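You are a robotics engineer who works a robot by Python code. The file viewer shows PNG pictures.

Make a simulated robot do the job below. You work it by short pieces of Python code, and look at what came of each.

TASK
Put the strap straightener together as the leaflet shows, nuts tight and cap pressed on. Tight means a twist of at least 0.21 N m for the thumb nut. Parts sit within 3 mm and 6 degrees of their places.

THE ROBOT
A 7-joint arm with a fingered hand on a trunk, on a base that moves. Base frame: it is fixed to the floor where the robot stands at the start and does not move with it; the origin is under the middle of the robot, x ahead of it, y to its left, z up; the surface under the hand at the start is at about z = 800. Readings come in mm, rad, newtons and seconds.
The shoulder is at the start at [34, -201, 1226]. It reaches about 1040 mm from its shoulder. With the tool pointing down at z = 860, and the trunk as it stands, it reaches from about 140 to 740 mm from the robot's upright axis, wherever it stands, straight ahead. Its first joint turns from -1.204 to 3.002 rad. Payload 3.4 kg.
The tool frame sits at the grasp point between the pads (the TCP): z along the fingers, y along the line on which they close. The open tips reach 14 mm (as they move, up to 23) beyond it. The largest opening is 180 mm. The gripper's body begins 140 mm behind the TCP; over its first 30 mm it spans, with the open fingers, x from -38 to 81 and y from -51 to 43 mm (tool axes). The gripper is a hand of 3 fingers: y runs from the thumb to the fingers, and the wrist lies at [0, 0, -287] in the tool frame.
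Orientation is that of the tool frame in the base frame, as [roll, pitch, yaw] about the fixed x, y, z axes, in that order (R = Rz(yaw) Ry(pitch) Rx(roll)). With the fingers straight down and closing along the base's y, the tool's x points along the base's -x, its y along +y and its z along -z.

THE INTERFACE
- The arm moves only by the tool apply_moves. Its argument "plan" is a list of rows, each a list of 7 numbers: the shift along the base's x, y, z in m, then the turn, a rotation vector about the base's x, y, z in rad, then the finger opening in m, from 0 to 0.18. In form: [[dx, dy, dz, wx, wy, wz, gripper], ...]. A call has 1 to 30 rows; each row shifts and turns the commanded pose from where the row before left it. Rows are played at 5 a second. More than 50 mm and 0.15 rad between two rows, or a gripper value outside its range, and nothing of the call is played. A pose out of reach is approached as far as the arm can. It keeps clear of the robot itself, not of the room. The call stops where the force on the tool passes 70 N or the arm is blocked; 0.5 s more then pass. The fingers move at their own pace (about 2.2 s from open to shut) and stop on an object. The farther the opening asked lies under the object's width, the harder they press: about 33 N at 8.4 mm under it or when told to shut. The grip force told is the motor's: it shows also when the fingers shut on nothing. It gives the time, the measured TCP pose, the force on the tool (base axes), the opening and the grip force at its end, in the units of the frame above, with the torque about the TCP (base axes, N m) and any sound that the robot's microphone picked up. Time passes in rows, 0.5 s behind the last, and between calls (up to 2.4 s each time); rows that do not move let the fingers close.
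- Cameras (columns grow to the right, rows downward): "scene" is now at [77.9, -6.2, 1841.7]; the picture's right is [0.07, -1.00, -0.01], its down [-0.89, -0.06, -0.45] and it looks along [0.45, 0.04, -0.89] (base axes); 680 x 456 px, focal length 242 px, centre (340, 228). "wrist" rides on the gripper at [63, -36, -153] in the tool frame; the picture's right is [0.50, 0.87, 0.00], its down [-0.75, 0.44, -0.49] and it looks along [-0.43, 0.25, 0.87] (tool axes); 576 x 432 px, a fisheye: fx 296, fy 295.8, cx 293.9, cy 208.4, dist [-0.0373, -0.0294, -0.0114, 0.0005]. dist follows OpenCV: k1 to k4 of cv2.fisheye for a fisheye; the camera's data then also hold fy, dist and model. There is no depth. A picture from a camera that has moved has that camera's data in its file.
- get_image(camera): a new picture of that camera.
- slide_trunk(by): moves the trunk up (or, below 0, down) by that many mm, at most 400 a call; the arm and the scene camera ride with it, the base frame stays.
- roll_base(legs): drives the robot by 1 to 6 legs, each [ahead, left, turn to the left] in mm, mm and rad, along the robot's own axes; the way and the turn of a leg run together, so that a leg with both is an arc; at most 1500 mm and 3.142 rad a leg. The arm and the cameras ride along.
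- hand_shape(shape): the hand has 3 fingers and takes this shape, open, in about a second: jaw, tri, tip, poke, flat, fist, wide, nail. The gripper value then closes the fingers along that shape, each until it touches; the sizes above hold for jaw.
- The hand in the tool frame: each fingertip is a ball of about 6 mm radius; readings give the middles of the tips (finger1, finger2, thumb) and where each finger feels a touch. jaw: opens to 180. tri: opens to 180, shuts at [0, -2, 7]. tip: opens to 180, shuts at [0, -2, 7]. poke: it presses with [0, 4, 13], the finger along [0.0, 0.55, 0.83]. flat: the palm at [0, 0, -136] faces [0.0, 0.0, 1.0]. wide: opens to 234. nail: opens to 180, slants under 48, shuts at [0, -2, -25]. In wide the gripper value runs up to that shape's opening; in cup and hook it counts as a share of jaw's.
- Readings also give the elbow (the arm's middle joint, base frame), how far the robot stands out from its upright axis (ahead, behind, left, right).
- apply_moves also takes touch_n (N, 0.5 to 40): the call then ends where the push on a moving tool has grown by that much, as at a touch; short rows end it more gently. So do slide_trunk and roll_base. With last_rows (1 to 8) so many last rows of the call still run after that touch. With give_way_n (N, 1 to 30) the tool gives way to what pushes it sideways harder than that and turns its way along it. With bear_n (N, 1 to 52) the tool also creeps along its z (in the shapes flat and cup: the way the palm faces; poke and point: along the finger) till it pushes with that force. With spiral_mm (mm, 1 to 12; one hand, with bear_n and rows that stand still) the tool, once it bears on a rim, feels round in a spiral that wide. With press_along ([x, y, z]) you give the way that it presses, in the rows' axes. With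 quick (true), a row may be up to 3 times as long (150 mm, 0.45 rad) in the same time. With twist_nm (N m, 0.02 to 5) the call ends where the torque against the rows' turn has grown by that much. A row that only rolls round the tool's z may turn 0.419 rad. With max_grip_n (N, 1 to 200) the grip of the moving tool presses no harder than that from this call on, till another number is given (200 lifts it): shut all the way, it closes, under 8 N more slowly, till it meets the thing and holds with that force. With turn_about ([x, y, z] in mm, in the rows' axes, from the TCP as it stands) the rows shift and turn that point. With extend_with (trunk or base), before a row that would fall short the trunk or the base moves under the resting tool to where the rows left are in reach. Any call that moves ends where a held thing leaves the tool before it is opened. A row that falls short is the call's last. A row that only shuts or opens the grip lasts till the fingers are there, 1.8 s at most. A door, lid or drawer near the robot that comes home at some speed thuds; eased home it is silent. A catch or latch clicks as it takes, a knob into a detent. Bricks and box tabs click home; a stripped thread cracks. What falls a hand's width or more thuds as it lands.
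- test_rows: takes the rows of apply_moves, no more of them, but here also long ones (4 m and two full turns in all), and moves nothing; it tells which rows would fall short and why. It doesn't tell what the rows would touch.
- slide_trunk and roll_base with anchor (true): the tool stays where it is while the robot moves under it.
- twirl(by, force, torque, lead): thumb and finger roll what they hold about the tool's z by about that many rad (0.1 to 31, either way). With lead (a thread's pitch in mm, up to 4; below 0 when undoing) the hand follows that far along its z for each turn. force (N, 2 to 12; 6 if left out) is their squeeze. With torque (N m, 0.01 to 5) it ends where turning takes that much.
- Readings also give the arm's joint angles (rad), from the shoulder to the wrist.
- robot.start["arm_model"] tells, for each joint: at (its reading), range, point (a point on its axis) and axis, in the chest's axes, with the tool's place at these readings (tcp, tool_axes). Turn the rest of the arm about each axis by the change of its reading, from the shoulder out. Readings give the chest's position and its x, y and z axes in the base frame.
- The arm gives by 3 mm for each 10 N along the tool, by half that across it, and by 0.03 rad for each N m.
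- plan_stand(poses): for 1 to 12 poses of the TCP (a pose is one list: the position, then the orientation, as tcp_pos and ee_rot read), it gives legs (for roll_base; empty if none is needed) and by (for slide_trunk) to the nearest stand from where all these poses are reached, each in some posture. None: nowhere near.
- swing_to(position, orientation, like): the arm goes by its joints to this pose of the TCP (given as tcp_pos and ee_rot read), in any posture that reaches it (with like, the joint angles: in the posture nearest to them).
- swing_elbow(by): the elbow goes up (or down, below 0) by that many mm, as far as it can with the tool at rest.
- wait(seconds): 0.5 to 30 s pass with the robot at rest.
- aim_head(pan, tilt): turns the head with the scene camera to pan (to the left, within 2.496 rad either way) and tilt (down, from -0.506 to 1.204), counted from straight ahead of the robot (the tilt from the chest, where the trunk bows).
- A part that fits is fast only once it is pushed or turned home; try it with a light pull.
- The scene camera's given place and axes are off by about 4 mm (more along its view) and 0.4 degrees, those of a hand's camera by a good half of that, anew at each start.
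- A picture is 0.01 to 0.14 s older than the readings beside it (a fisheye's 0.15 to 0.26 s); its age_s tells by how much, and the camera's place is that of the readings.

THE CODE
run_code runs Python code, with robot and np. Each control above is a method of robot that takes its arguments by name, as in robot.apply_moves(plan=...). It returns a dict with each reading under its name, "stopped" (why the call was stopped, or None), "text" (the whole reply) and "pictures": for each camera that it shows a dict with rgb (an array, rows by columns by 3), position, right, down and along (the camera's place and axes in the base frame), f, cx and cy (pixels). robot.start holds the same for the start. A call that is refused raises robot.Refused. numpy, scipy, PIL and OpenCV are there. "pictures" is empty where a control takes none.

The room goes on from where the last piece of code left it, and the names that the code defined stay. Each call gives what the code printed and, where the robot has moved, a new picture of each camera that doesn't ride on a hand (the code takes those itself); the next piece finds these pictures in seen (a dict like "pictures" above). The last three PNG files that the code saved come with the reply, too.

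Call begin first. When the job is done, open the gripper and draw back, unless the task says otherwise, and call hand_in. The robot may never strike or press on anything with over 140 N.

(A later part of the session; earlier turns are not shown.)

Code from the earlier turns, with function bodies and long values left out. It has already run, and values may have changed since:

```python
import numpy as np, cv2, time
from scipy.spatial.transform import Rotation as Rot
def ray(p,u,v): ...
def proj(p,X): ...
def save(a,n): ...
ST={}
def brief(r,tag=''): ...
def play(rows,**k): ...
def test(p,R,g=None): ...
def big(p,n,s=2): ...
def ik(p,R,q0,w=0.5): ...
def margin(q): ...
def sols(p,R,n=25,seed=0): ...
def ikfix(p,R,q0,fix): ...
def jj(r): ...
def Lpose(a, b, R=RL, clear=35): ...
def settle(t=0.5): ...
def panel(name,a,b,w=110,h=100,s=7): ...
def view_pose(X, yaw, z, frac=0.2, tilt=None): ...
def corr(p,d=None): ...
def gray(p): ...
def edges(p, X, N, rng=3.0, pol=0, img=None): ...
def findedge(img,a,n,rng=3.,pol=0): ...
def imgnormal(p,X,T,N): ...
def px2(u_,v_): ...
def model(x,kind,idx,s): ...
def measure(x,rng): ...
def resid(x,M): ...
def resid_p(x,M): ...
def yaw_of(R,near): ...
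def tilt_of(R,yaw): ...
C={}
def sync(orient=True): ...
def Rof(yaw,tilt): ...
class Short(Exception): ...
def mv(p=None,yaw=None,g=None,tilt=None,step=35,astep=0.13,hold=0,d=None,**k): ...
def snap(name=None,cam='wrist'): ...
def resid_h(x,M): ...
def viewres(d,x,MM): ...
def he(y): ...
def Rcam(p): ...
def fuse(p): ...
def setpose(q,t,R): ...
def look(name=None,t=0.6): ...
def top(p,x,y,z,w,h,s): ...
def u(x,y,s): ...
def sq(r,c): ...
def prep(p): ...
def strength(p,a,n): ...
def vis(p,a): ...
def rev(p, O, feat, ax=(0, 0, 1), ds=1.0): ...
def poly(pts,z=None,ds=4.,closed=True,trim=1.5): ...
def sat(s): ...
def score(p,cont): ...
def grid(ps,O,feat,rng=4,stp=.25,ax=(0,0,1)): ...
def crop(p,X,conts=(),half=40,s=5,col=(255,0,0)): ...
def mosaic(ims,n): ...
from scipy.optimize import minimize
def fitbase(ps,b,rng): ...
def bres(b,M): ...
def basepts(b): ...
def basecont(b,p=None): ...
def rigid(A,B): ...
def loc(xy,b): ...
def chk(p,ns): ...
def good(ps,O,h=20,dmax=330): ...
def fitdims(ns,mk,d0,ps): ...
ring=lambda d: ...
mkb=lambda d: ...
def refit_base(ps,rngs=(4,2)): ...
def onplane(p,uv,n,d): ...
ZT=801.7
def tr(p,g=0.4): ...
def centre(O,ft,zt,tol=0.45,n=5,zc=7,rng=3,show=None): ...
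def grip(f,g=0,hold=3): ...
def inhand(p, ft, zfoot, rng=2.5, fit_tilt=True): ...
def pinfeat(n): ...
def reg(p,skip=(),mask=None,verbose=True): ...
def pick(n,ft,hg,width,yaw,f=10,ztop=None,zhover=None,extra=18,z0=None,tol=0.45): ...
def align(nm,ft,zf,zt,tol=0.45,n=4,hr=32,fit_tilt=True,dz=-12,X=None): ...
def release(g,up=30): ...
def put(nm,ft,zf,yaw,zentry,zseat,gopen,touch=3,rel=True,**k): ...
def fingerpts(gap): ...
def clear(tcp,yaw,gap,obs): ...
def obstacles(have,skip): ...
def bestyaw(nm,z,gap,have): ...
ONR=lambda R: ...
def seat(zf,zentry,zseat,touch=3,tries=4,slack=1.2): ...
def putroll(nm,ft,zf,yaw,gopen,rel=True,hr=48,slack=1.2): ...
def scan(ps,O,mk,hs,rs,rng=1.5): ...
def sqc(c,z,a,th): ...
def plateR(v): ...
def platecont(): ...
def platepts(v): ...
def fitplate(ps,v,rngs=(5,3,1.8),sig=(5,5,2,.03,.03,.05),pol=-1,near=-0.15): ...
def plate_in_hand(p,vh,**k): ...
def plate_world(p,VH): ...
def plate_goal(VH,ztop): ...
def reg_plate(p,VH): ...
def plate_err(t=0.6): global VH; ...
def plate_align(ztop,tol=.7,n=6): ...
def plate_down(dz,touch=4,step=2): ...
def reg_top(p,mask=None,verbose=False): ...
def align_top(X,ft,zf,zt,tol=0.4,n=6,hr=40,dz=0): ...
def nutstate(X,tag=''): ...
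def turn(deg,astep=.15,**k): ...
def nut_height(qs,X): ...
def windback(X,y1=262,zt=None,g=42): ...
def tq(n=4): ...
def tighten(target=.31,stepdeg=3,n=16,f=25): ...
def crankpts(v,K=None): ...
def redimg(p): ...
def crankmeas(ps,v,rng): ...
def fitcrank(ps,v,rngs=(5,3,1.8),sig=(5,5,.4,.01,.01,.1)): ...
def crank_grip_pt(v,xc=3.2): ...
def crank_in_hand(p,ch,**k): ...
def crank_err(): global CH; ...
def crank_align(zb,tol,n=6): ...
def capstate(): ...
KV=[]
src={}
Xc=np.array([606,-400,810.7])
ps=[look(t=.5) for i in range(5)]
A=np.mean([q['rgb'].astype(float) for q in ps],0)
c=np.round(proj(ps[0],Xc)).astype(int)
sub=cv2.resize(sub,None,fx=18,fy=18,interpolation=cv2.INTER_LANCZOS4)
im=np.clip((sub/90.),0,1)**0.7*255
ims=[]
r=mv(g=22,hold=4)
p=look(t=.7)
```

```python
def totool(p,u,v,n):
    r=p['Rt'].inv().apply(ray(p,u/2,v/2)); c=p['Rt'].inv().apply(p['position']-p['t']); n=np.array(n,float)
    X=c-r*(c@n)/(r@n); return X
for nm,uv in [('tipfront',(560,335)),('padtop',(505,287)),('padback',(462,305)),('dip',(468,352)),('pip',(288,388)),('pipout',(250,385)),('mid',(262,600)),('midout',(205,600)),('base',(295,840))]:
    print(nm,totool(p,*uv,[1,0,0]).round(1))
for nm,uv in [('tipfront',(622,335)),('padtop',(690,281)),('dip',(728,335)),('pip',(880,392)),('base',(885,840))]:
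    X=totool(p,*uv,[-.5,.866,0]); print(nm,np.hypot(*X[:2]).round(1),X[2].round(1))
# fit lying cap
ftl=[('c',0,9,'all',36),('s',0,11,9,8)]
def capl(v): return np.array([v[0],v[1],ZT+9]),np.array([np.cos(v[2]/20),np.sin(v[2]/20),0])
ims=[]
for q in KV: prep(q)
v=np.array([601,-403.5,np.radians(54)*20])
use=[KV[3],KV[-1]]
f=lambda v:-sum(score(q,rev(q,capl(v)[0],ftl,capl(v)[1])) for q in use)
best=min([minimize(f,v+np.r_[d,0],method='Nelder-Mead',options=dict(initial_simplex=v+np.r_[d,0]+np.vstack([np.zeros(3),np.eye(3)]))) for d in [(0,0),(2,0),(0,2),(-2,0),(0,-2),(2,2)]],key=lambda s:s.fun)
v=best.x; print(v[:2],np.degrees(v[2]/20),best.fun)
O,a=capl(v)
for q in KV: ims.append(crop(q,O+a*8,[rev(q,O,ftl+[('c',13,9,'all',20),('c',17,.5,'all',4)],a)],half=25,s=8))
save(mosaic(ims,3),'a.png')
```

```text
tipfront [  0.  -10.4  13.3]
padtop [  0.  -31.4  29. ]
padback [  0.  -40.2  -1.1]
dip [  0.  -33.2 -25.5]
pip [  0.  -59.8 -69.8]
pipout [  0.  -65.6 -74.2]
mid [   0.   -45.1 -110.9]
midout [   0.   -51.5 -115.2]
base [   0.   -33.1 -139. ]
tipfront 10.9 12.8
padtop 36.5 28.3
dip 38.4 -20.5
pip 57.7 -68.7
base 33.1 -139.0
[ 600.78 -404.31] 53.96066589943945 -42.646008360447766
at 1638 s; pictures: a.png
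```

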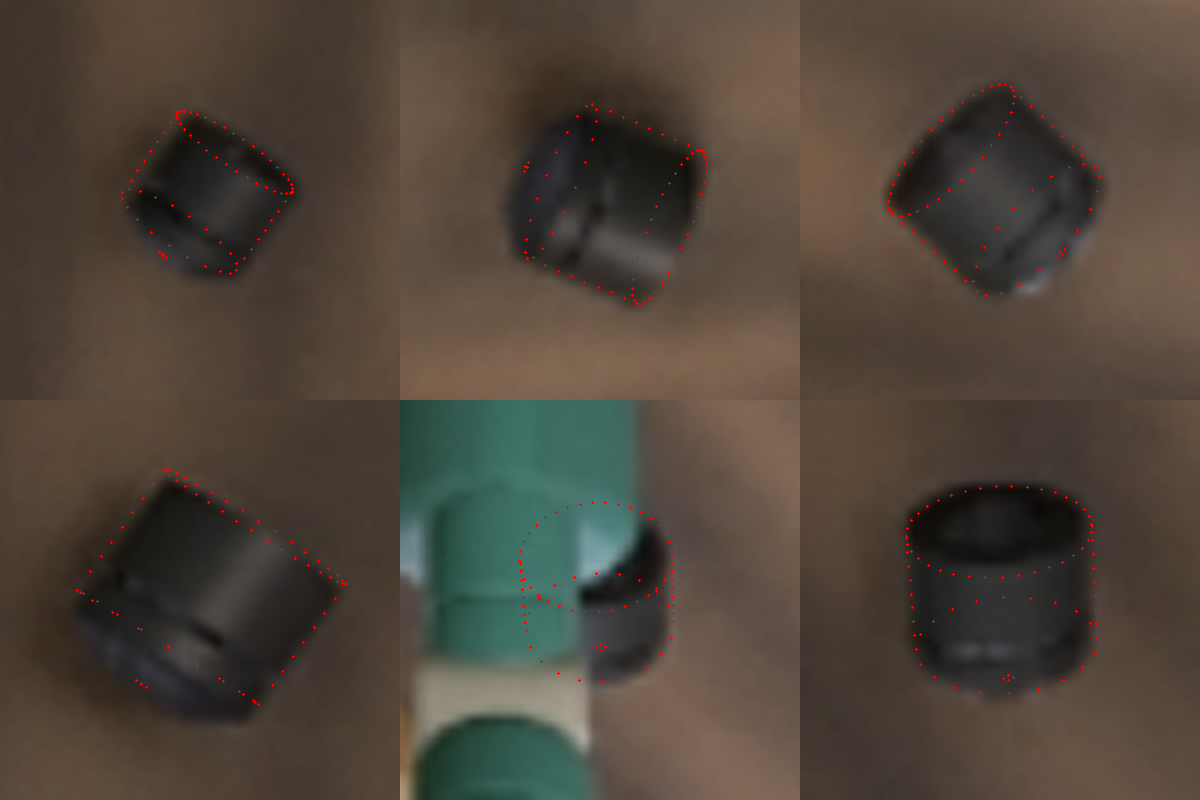

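```python
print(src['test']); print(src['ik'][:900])
OL,aL=capl(v); vl=v.copy()
T0=OL+aL*18.5
r=mv([T0[0],T0[1],900],144,g=40); jj(r)
axr=np.cross(aL,[0,0,1])  # rotation about this takes a -> up
print(Rot.from_rotvec(axr*np.pi/2).apply(aL))
for P_ in ([570,-425,860],[570,-425,820]):
    print(test(np.array(P_,float),Rof(144,axr*np.radians(70)),40))
```

```text
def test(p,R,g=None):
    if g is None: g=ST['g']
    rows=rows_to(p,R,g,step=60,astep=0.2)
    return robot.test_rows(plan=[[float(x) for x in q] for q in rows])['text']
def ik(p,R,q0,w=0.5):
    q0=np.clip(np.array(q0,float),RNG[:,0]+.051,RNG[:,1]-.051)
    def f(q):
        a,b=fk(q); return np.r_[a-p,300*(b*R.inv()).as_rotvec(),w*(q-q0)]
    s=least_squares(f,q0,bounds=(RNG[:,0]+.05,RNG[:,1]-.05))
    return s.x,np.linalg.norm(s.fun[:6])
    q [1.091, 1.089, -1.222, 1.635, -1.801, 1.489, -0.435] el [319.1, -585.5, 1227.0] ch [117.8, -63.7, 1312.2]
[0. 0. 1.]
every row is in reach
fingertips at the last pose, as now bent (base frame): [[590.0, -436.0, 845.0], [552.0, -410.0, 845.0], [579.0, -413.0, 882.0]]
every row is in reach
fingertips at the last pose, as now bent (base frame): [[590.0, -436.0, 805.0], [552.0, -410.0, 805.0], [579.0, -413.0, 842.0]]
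at 1642 s; pictures: scene
```

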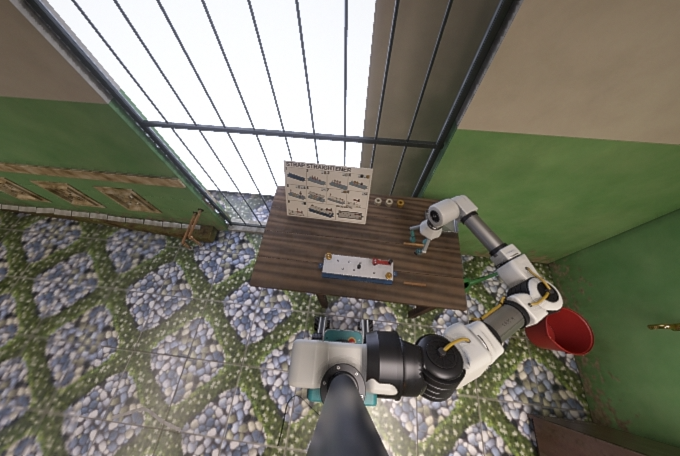

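```python
mv([560,-460,900],144,g=22)
for ph in (35,70):
    r=mv([560,-460,890],144,tilt=axr*np.radians(ph),astep=.1); jj(r); brief(r)
p=look(t=.8); big(p,'a.png',1.5); print(p['t'])
s=robot.get_image(camera='scene')['pictures']['scene']['rgb']
save(cv2.resize(s[150:380,330:640],None,fx=4,fy=4,interpolation=cv2.INTER_CUBIC),'b.png')
```

```text
q [0.702, 1.588, -1.304, 1.7, -0.902, 0.653, -1.346] el [152.7, -642.8, 1298.5] ch [115.9, -65.6, 1311.6]
 p [ 562.5 -459.9  891.2] rot [-2.532 -0.001 -0.625] F [0.6, 0.1, -0.8] T [-0.03, 0.0, -0.02] gap 21.5 gf 0.0 stop: None
    q [0.539, 1.51, -1.543, 1.583, 0.379, 0.88, -2.625] el [160.9, -641.0, 1266.4] ch [115.6, -65.8, 1311.6]
 p [ 562.4 -460.3  889.1] rot [-1.916  0.    -0.63 ] F [-0.3, 0.9, -0.5] T [0.04, -0.01, -0.02] gap 21.5 gf 0.0 stop: None
[ 562.282 -460.553  889.724]
at 1649 s; pictures: scene, a.png, b.png
```

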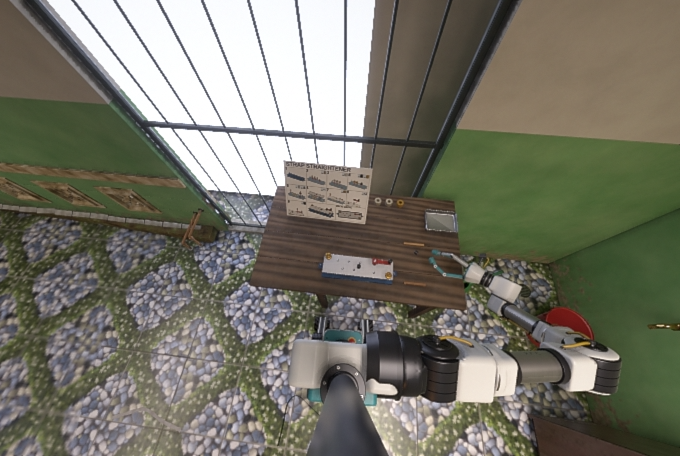

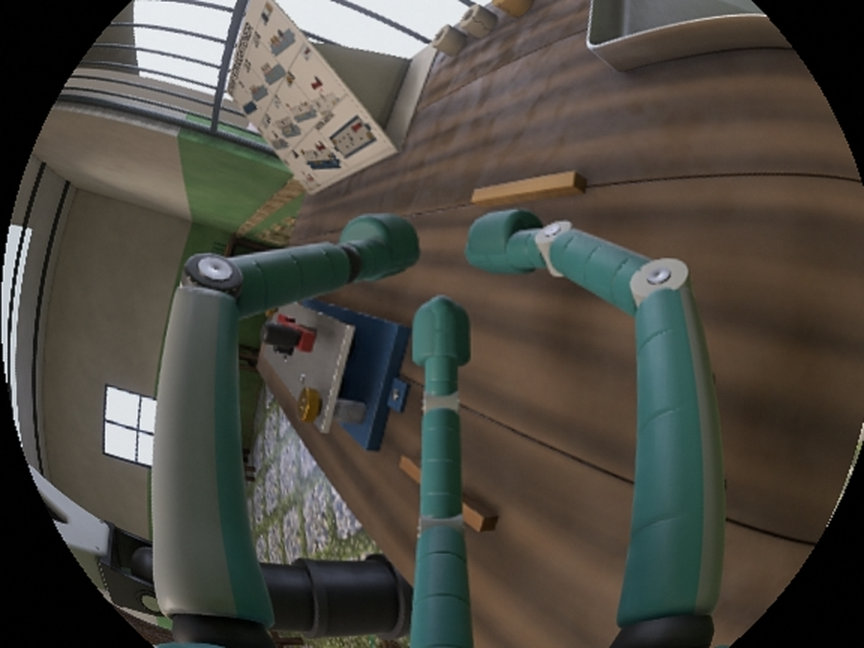

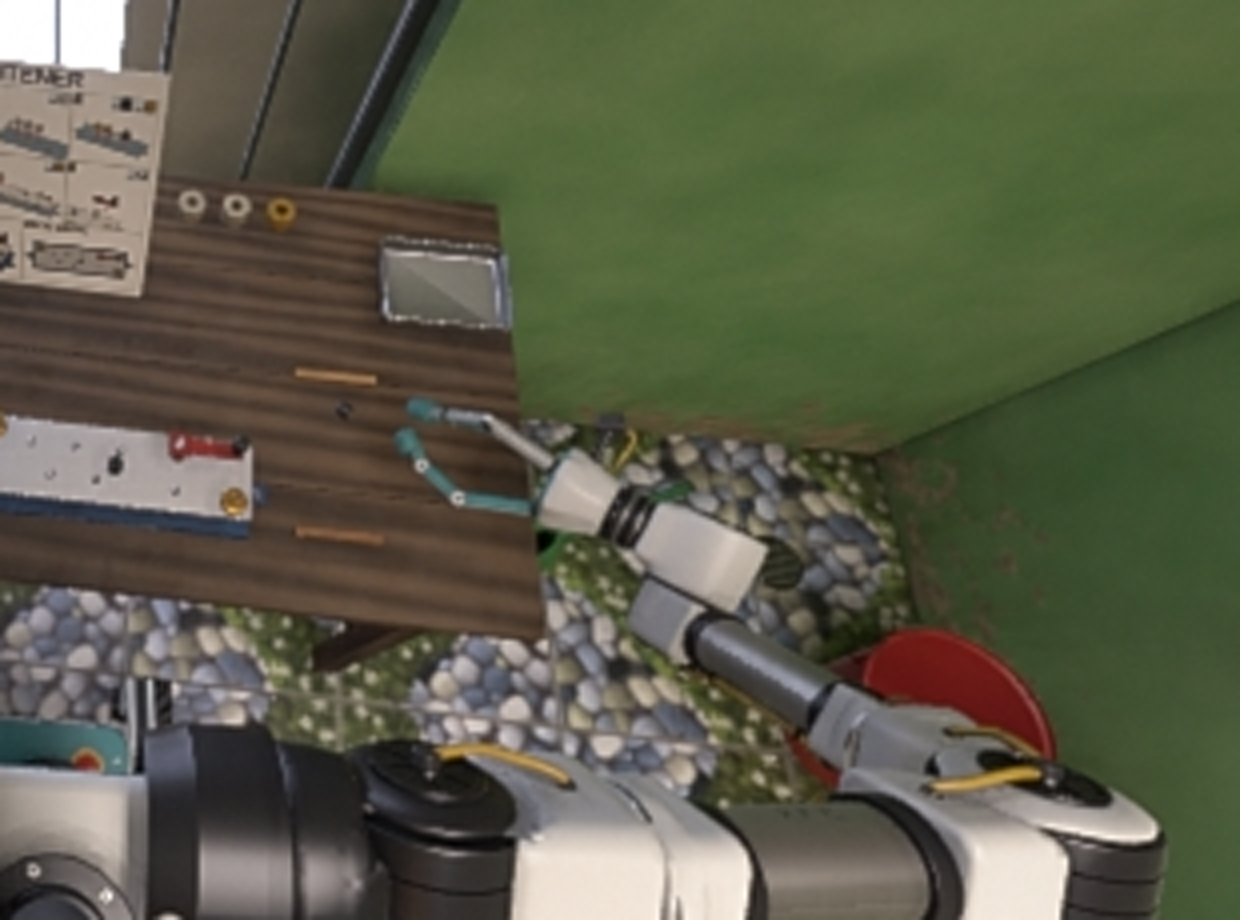

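```python
TL=axr*np.radians(70)
r=mv([560,-450,840],144,tilt=TL,step=15); brief(r)
p=look(t=.8); print(p['t'],C['p'])
r=mv([560,-450,812],144,tilt=TL,step=1.5,touch_n=2); brief(r)
p=look(t=.8); print(p['t'],ST['r']['mean force'],[l for l in ST['r']['text'].split('\n') if 'touch' in l or 'tips' in l]); big(p,'a.png',1.5)
r=mv(d=[0,0,50],tilt=TL,step=15); jj(r)
```

```text
p [ 562.2 -449.2  840. ] rot [-1.914  0.002 -0.63 ] F [-0.1, 0.3, 0.1] T [0.01, -0.02, 0.0] gap 21.5 gf 0.1 stop: None
[ 561.349 -449.378  840.078] [ 560. -450.  840.]
   ! ["stopped in row 17: the force on the tool changed by as much as was asked; the commanded pose now lies on the row's line, as far along as the tool got"]
 p [ 561.5 -449.7  820.6] rot [-1.916  0.002 -0.63 ] F [0.7, 0.3, 1.2] T [-0.01, 0.02, -0.05] gap 21.5 gf 0.1 stop: stopped in row 17: the force on the tool changed by as much as was asked; the commanded pose now lies on the row's line, as far along as the tool got
[ 561.417 -449.681  820.499] [0.71, 0.48, 1.63] ['fingertips: [[15.4, 9.5, 5.9], [-15.2, 9.0, 6.8], [0.2, -16.7, 7.2]]', 'touch: [[37.3, 27.5, -18.9], [-38.0, 28.9, -18.0], -]']
    q [0.541, 1.468, -1.573, 1.569, 0.41, 0.866, -2.672] el [165.4, -638.3, 1252.1] ch [115.7, -65.7, 1311.9]
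at 1657 s; pictures: scene, a.png
```

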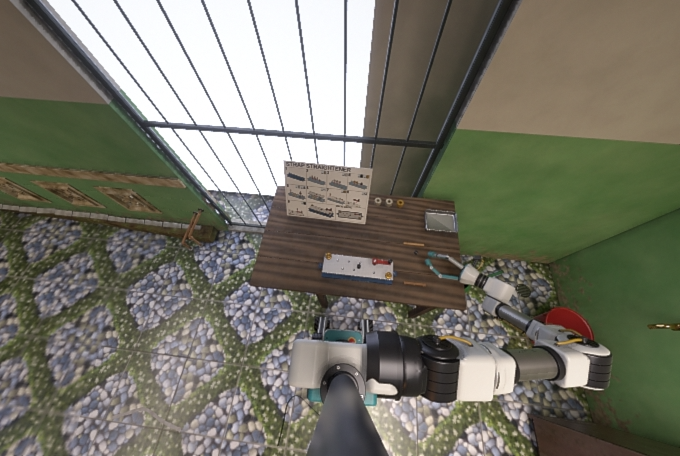

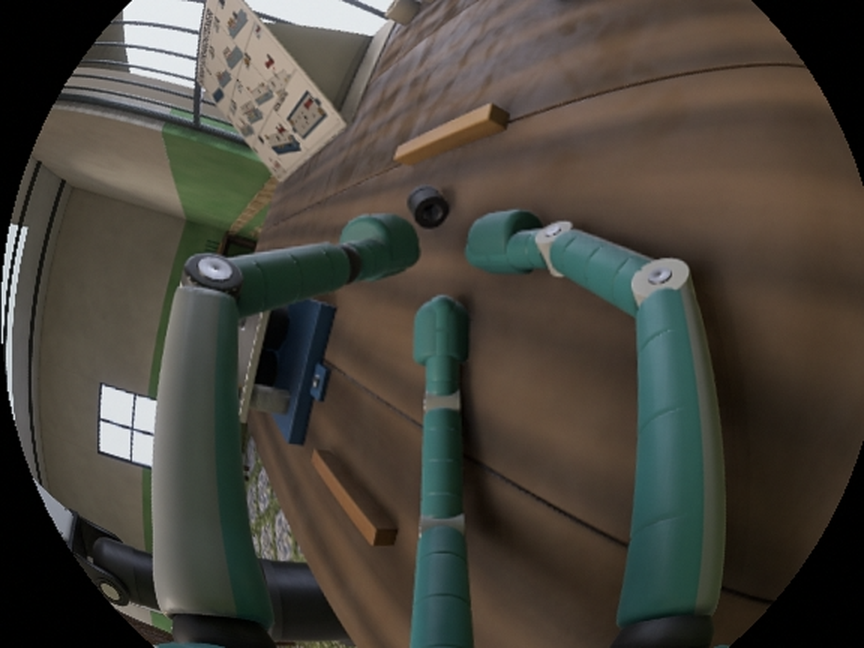

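```python
im=crop(p,OL,[rev(p,OL,[('c',0,9,'all',24),('c',0,4,'all',12),('c',0,5,'all',12)],aL)],half=24,s=14); im2=crop(p,OL,[],half=24,s=14)
save(mosaic([im,(np.clip(im2/110.,0,1)**.7*255).astype(np.uint8)],2),'a.png')
mv([590,-410,890],144,tilt=TL); r=mv([600,-400,900],144,astep=.1); jj(r)
r=mv([T0[0],T0[1],850],144,g=40,step=20); jj(r)
def fitl(p,v,rng=2):
    prep(p); f=lambda v:-score(p,rev(p,capl(v)[0],ftl,capl(v)[1]))
    b=min([minimize(f,v+np.r_[d,0],method='Nelder-Mead',options=dict(initial_simplex=v+np.r_[d,0]+np.vstack([np.zeros(3),np.eye(3)*.7]))) for d in [(0,0),(rng,0),(0,rng),(-rng,0),(0,-rng)]],key=lambda s:s.fun)
    return b.x,-b.fun
ftl=[('c',0,8.8,'all',30),('s',1,14,8.8,10),('c',14.5,8.8,'all',16)]
p=look(t=.8); tr(p,.7); v,sc=fitl(p,vl); print(p['t'],v[:2],np.degrees(v[2]/20),sc)
save(crop(p,capl(v)[0]+aL*8,[rev(p,capl(v)[0],ftl,capl(v)[1])],half=70,s=6),'b.png')
```

```text
q [1.316, 1.147, -1.536, 1.663, -1.703, 1.37, -0.422] el [313.8, -594.9, 1266.0] ch [117.4, -64.1, 1311.3]
    q [1.244, 1.08, -1.553, 1.585, -1.74, 1.288, -0.422] el [329.1, -585.7, 1240.3] ch [117.7, -64.3, 1311.3]
[ 611.416 -388.812  849.841] [ 600.602 -404.564] 51.77232879551752 12.391528289030433
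at 1664 s; pictures: scene, a.png, b.png
```

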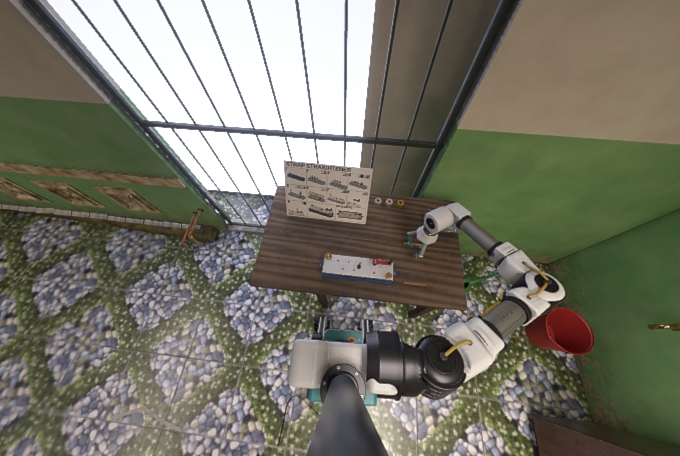

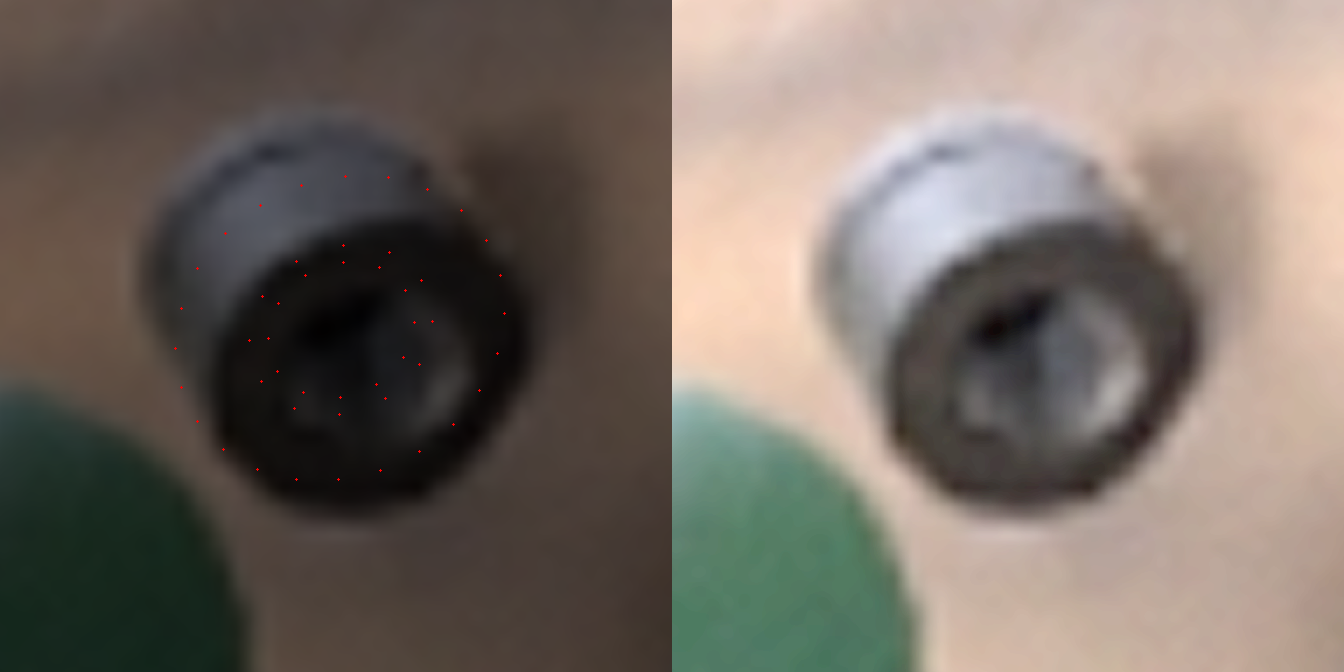

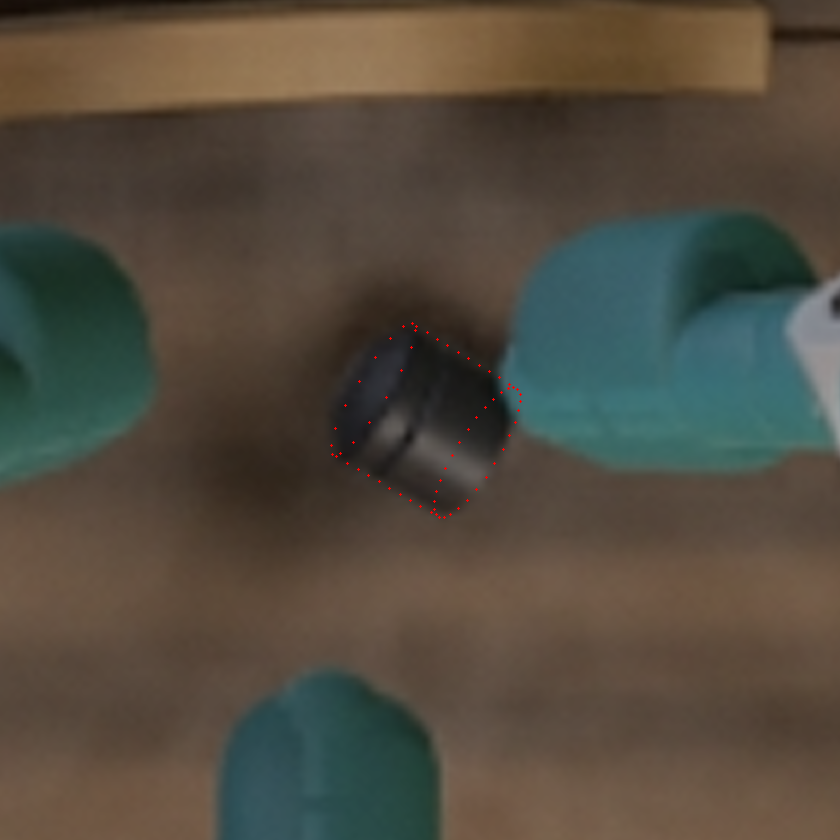

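```python
OL=np.array([600.7,-404.4,ZT+9]); aL=np.array([np.cos(np.radians(53.5)),np.sin(np.radians(53.5)),0]); T0=OL+aL*18.0
r=mv([T0[0],T0[1],818.5],143.5,step=5,touch_n=2); brief(r)
for i in range(3):
    p=look(t=.7); v,sc=fitl(p,np.r_[OL[:2],np.radians(53.5)*20],1)
    O,a=capl(v); tgt=(O+a*8)+aL*10; tgt[2]=817.4
    e=tgt-(p['t']); e[:2]-=(p['Rt'].apply([0,0,7]))[:2]
    print(p['t'],v[:2],np.degrees(v[2]/20),round(sc,1),'err',e.round(2))
    if np.abs(e).max()<.5: break
    assert np.abs(e).max()<4
    mv(d=e*.8)
save(crop(p,O+a*8,[rev(p,O,ftl,a)],half=70,s=6),'b.png')
print([l for l in ST['r']['text'].split('\n') if 'touch' in l or 'tips' in l])
```

```text
p [ 612.6 -391.   818.2] rot [-3.138 -0.002 -0.634] F [0.4, 0.0, -0.5] T [0.0, 0.02, 0.04] gap 40.0 gf 0.0 stop: None
[ 612.281 -390.437  818.248] [ 600.035 -404.858] 55.361193912031496 17.6 err [-1.77  0.19 -0.85]
[ 611.125 -390.385  817.626] [ 600.206 -404.156] 53.20538012769386 15.6 err [-0.2   0.67 -0.23]
[ 609.552 -389.379  817.488] [ 598.626 -404.66 ] 55.30844971834103 15.7 err [-0.44 -0.67 -0.09]
['fingertips: [[22.4, 13.4, 7.0], [-21.7, 12.0, 6.9], [0.3, -25.6, 6.6]]']
at 1669 s; pictures: scene, b.png
```

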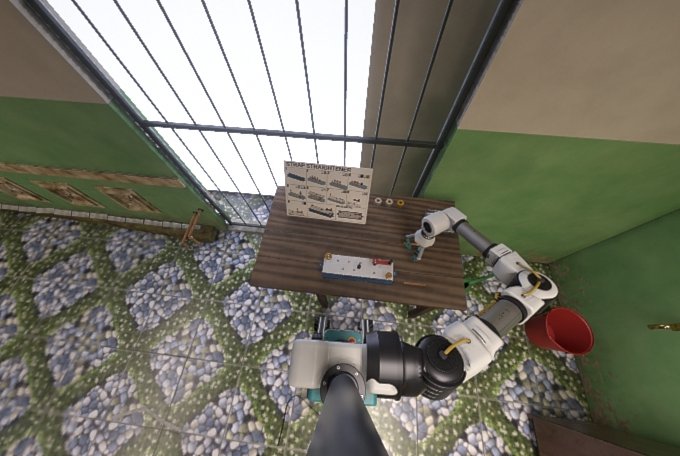

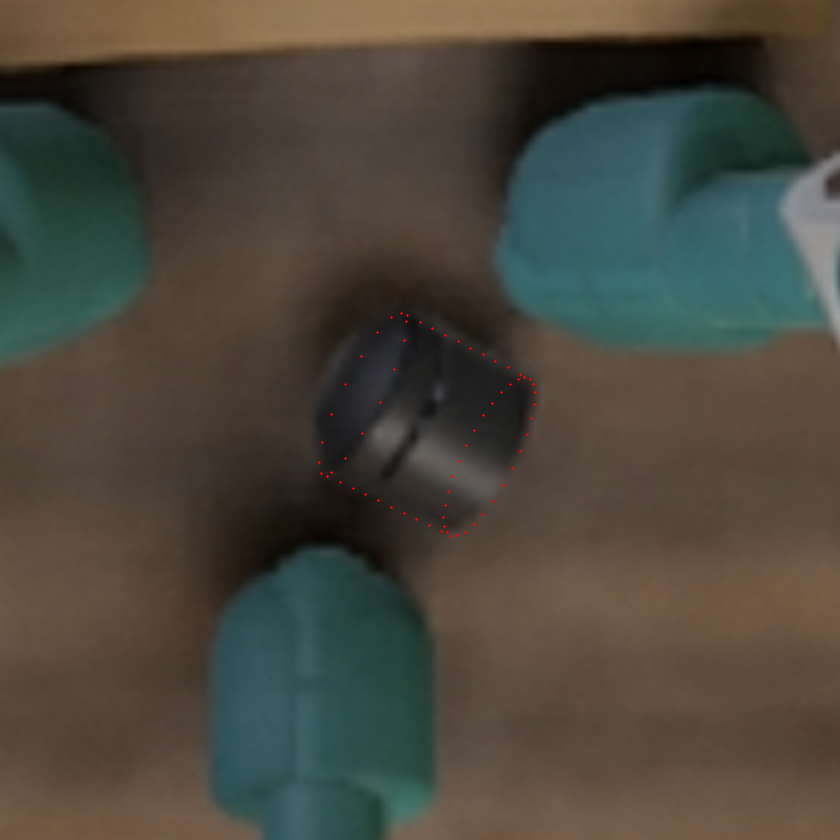

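```python
def tips(p):
    return np.array([p['t']+p['Rt'].apply(x) for x in ST['r']['fingertips']])
def tl(): return [l for l in ST['r']['text'].split('\n') if l.startswith('touch') or l.startswith('fingertips') or l.startswith('sound')]
ims=[]
r=mv(g=27,hold=3,max_grip_n=3); p=look(t=.7); v,sc=fitl(p,np.r_[OL[:2],np.radians(53.5)*20],1); O,a=capl(v)
print(tl(),r['finger_gap'],r['gripper_force']); n_=np.cross([0,0,1],a)
print('tips in cap frame (s,lat,z)',np.c_[(tips(p)-O)@a,(tips(p)-O)@n_,tips(p)[:,2]-ZT].round(1))
save(crop(p,O+a*8,[rev(p,O,ftl,a),tips(p)],half=70,s=6),'b.png')
```

```text
['fingertips: [[17.4, 10.2, 7.2], [-18.8, 9.9, 8.6], [-0.1, -20.2, 6.7]]'] 28.3 0.0
tips in cap frame (s,lat,z) [[  8.7 -17.4   8.6]
 [  7.9  18.8   7.2]
 [ 38.5   1.    9.2]]
at 1671 s; pictures: scene, b.png
```

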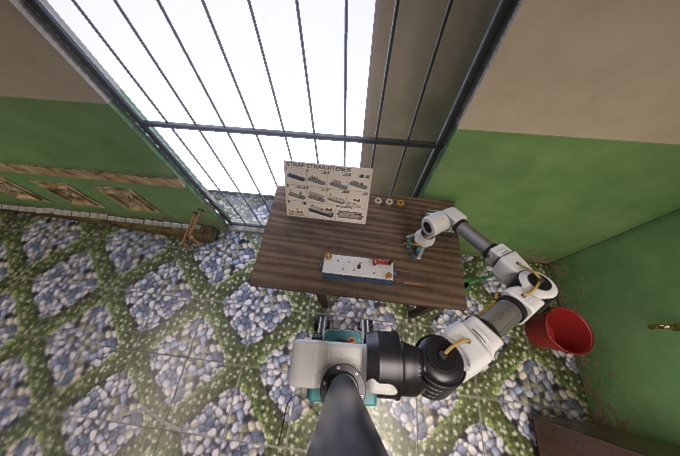

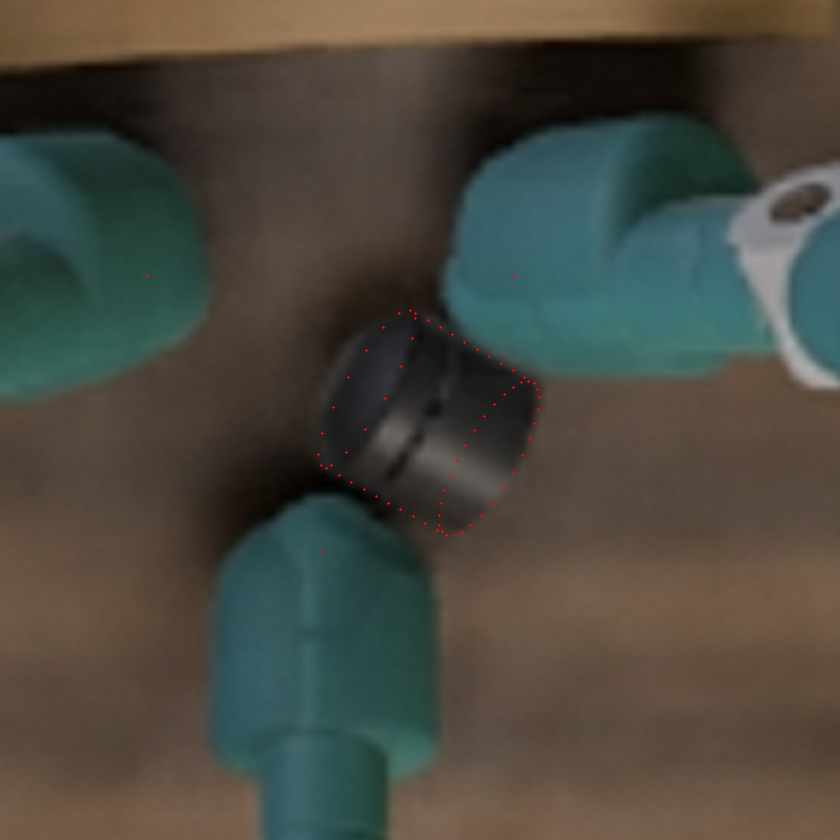

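```python
r=mv(g=17,hold=6,max_grip_n=3); print(tl(),r['finger_gap'],r['gripper_force'])
p=look(t=.7); v,sc=fitl(p,v,1); O,a=capl(v); n_=np.cross([0,0,1],a)
print(tl(),ST['r']['finger_gap'],ST['r']['gripper_force'],ST['r']['mean force'],np.degrees(v[2]/20))
print('tips in cap frame (s,lat,z)',np.c_[(tips(p)-O)@a,(tips(p)-O)@n_,tips(p)[:,2]-ZT].round(1))
save(crop(p,O+a*8,[rev(p,O,ftl,a),tips(p)],half=70,s=6),'b.png')
```

```text
['fingertips: [[14.3, 5.2, 7.0], [-13.3, 6.1, 7.3], [0.6, -11.6, 6.4]]', 'touch: [[8.7, 4.0, 6.9], [-9.7, 4.7, 6.5], -]'] 19.3 3.2
['fingertips: [[14.3, 5.2, 7.0], [-13.3, 6.1, 7.3], [0.6, -11.6, 6.4]]', 'touch: [[9.5, 3.5, 7.3], [-9.2, 5.4, 6.0], -]'] 19.3 3.1 [-0.08, 0.3, 0.21] 51.47004167765944
tips in cap frame (s,lat,z) [[14.3 -9.8  8.8]
 [12.3 17.7  8.5]
 [30.5  4.5  9.5]]
at 1674 s; pictures: scene, b.png
```

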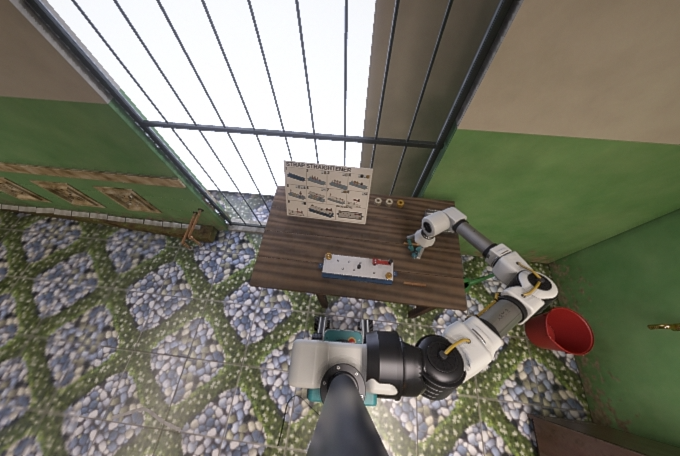

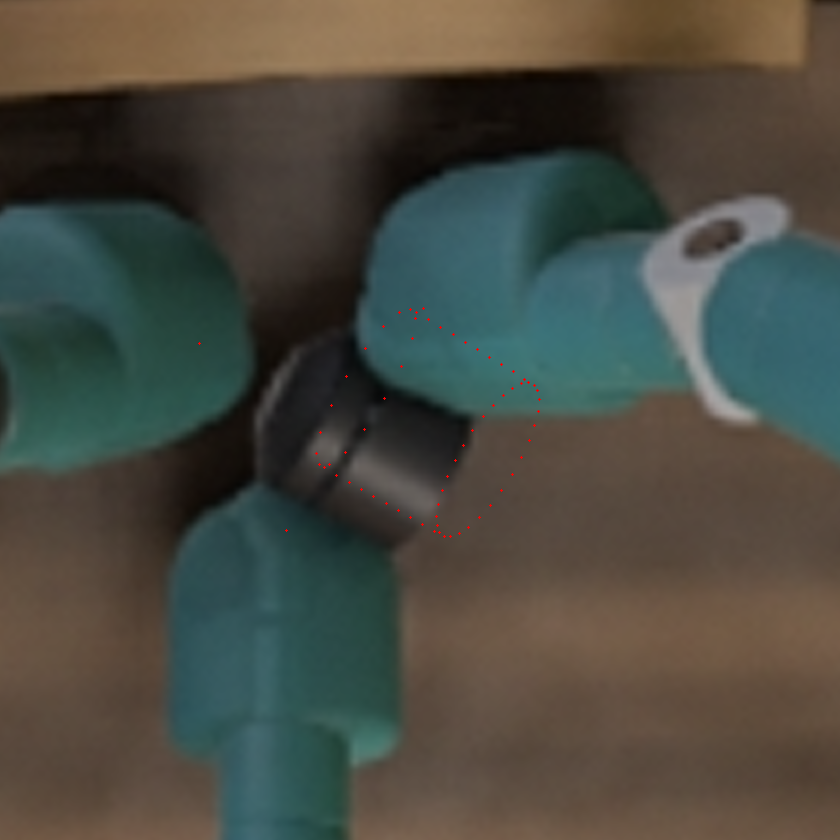

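```python
p0=p
r=mv(d=[0,0,14],step=4); print(tl(),r['finger_gap'],r['gripper_force'])
p=look(t=.7); print(tl())
save(mosaic([crop(q,q['t']+q['Rt'].apply([0,5,7]),[],half=45,s=7) for q in (p0,p)],2),'b.png')
```

```text
['fingertips: [[14.3, 5.2, 7.0], [-13.3, 6.1, 7.3], [0.6, -11.6, 6.4]]', 'touch: [[9.0, 3.8, 6.9], [-8.7, 4.9, 6.6], -]'] 19.3 3.2
['fingertips: [[14.3, 5.2, 7.0], [-13.3, 6.1, 7.3], [0.6, -11.6, 6.4]]', 'touch: [[8.7, 4.2, 6.7], [-8.6, 5.1, 6.9], -]']
at 1676 s; pictures: scene, b.png
```

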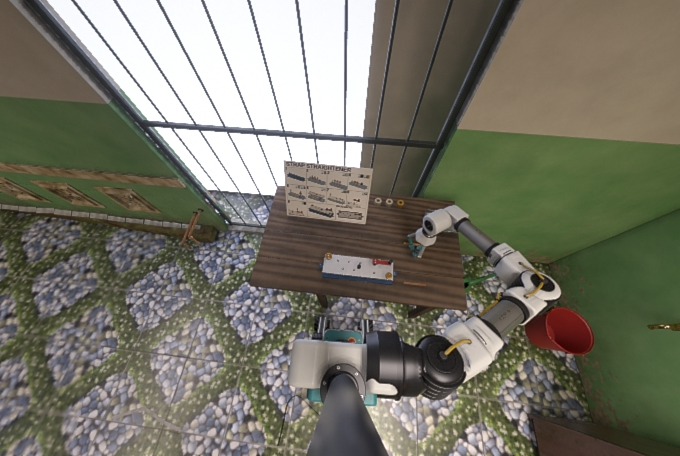

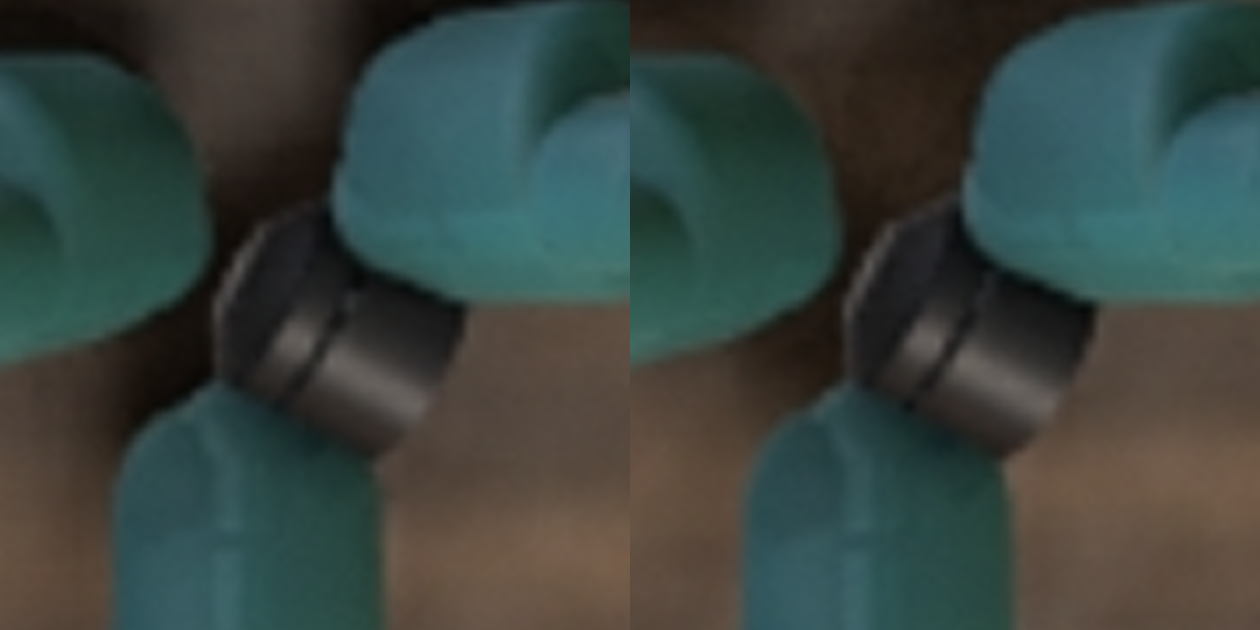

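```python
def capin(p,w0):
    prep(p)
    def pose(w): return p['t']+p['Rt'].apply([w[0],w[1],w[2]]),p['Rt'].apply([np.sin(w[3]/20),-np.cos(w[3]/20)*np.cos(w[4]/20),np.sin(w[4]/20)])
    return pose(w0)
w0=np.array([0,15,7,0,0.])
O,a=capin(p,w0); im0=crop(p,p['t']+p['Rt'].apply([0,5,7]),[rev(p,O,ftl+[('c',11,8.8,'all',30)],a)],half=45,s=7)
axr=np.cross([np.cos(np.radians(53.5)),np.sin(np.radians(53.5)),0],[0,0,1]); TL=axr*np.radians(70)
r=mv([575,-415,840],step=10); print(tl())
r=mv([575,-415,842],tilt=TL,astep=.06); jj(r); print(tl(),r['finger_gap'],r['gripper_force'])
p=look(t=.8); O,a=capin(p,w0); print(p['t'],O,a)
save(mosaic([im0,crop(p,p['t']+p['Rt'].apply([0,5,7]),[rev(p,O,ftl+[('c',11,8.8,'all',30)],a)],half=45,s=7)],2),'b.png')
```

```text
['fingertips: [[14.3, 5.2, 7.0], [-13.3, 6.1, 7.3], [0.6, -11.6, 6.4]]', 'touch: [[9.5, 4.5, 6.5], [-9.2, 5.5, 6.3], -]']
    q [0.393, 1.381, -1.403, 1.567, 0.393, 0.773, -2.683] el [174.5, -631.1, 1218.9] ch [116.1, -65.0, 1314.0]
['fingertips: [[12.8, 5.6, 6.4], [-13.3, 6.1, 7.3], [0.6, -11.6, 6.4]]', 'touch: [[8.3, 4.9, 6.4], [-8.9, 4.7, 7.1], -]'] 19.2 2.8
[ 575.116 -415.174  842.039] [ 575.884 -414.011  825.545] [0.21  0.274 0.939]
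at 1683 s; pictures: scene, b.png
```

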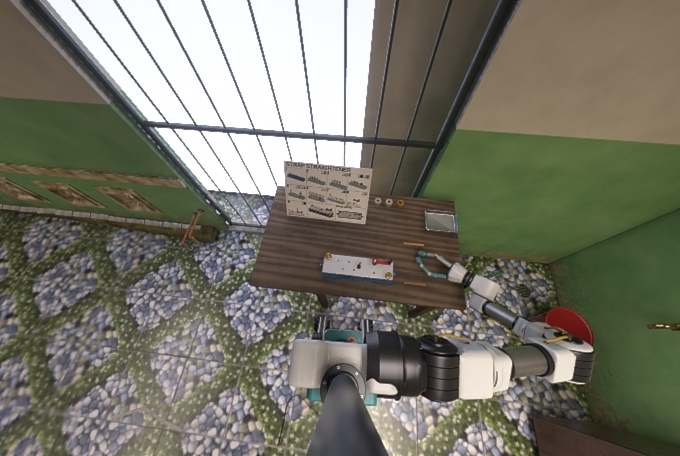

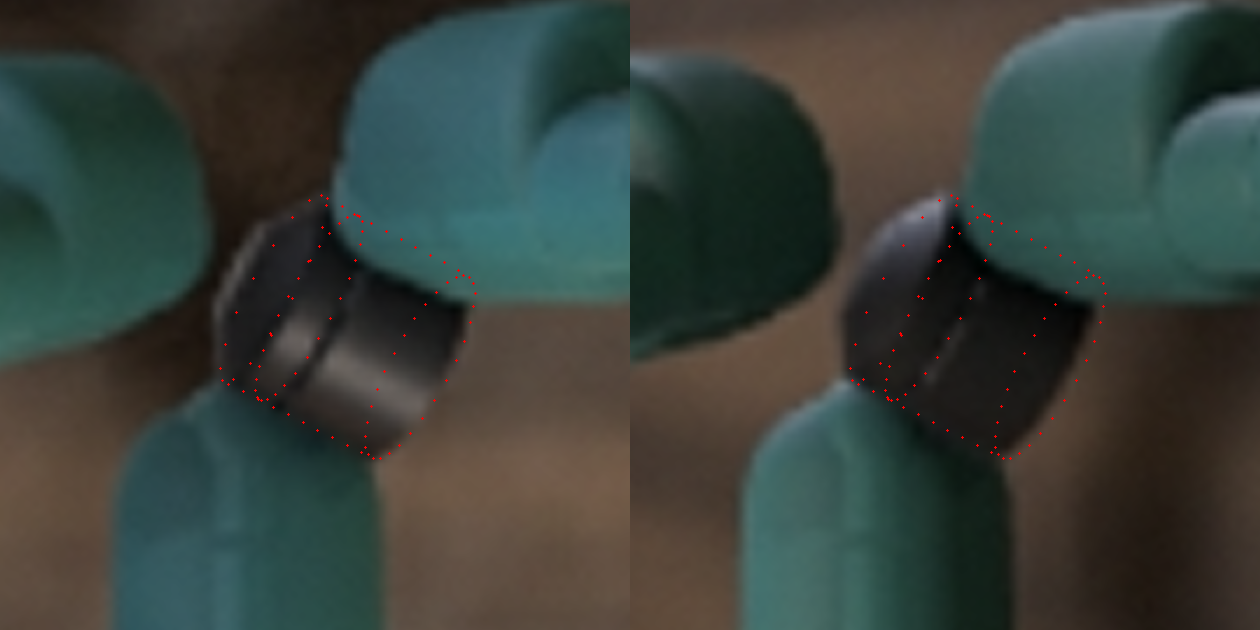

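```python
r=mv([None,None,826],tilt=TL,step=4); p=look(t=.7); print(p['t'],ST['r']['mean force'])
r=mv(d=[0,0,820.6-p['t'][2]],tilt=TL,step=.7,touch_n=1.5); brief(r)
p=look(t=.8); O,a=capin(p,[0,14.5,7,0,0]); print(p['t'],O,ST['r']['mean force'],tl())
save(crop(p,p['t']+p['Rt'].apply([0,5,7]),[rev(p,O,ftl,a)],half=60,s=7),'b.png')
```

```text
[ 575.468 -415.363  825.313] [-0.07, -0.04, 0.08]
 p [ 576.7 -416.6  821.2] rot [-1.922  0.006 -0.639] F [1.2, -0.3, -0.4] T [-0.01, -0.01, 0.01] gap 19.2 gf 2.5 stop: None
[ 575.724 -415.828  820.589] [ 576.582 -414.517  804.565] [0.22, 0.26, 0.1] ['fingertips: [[12.8, 5.6, 6.4], [-13.3, 6.1, 7.3], [0.6, -11.6, 6.4]]', 'touch: [[8.4, 5.6, 7.1], [-8.6, 5.2, 6.5], -]']
at 1688 s; pictures: scene, b.png
```

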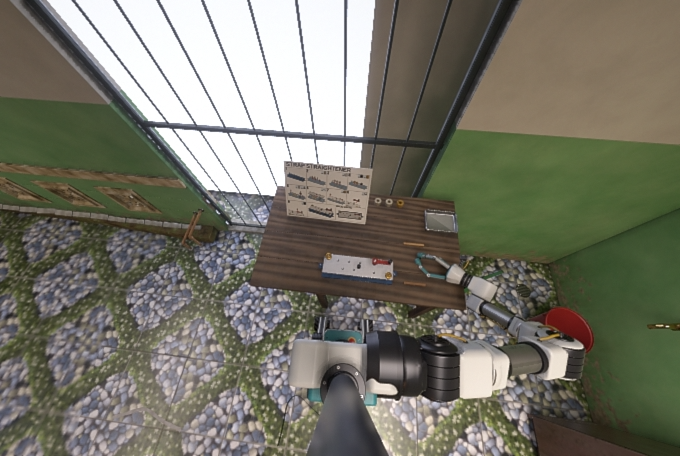

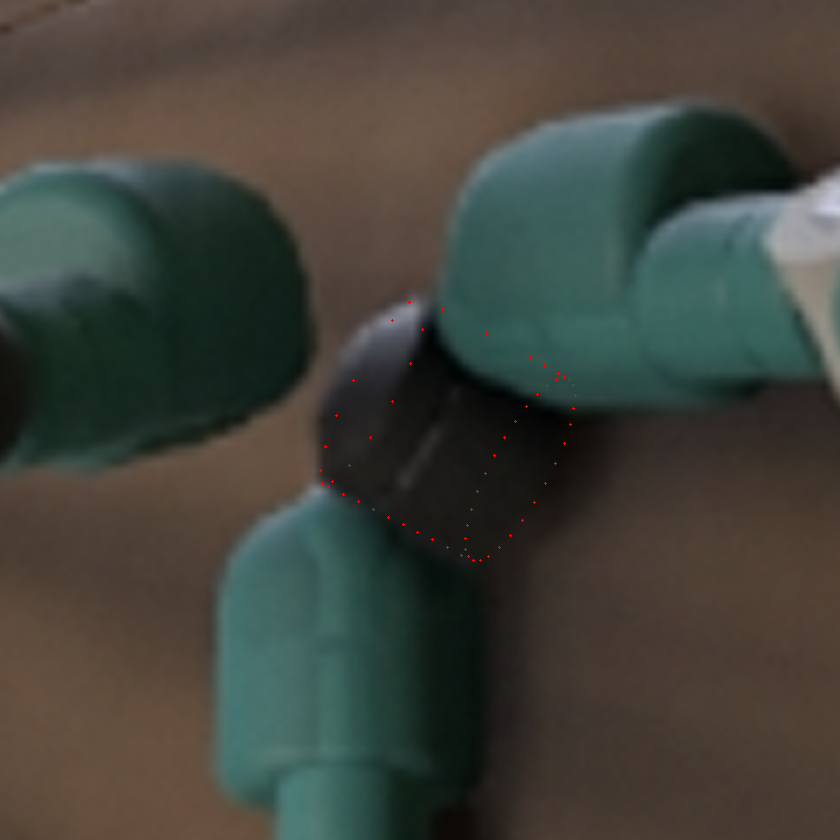

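```python
r=mv(g=27,tilt=TL,hold=2); print(tl(),r['finger_gap'],r['mean force'] if 'mean force' in r else r['force'])
p=look(t=.8); print(p['t'],ST['r']['mean force'],tl())
Oc=np.array([O[0],O[1],ZT])
save(crop(p,p['t']+p['Rt'].apply([0,5,7]),[rev(p,Oc,ftl)],half=60,s=7),'b.png')
```

```text
['fingertips: [[16.7, 9.1, 6.9], [-17.2, 9.7, 6.7], [-0.2, -19.1, 6.4]]', 'touch: [[40.4, 29.4, -18.8], [-40.3, 28.9, -18.9], -]'] 27.0 [-0.46, 0.11, 0.89]
[ 576.173 -415.743  820.651] [0.03, 0.36, 1.71] ['fingertips: [[16.8, 9.7, 7.8], [-17.2, 9.7, 6.7], [-0.2, -19.1, 6.4]]', 'touch: [[40.4, 29.4, -19.2], [-40.5, 29.3, -19.0], -]']
at 1690 s; pictures: scene, b.png
```

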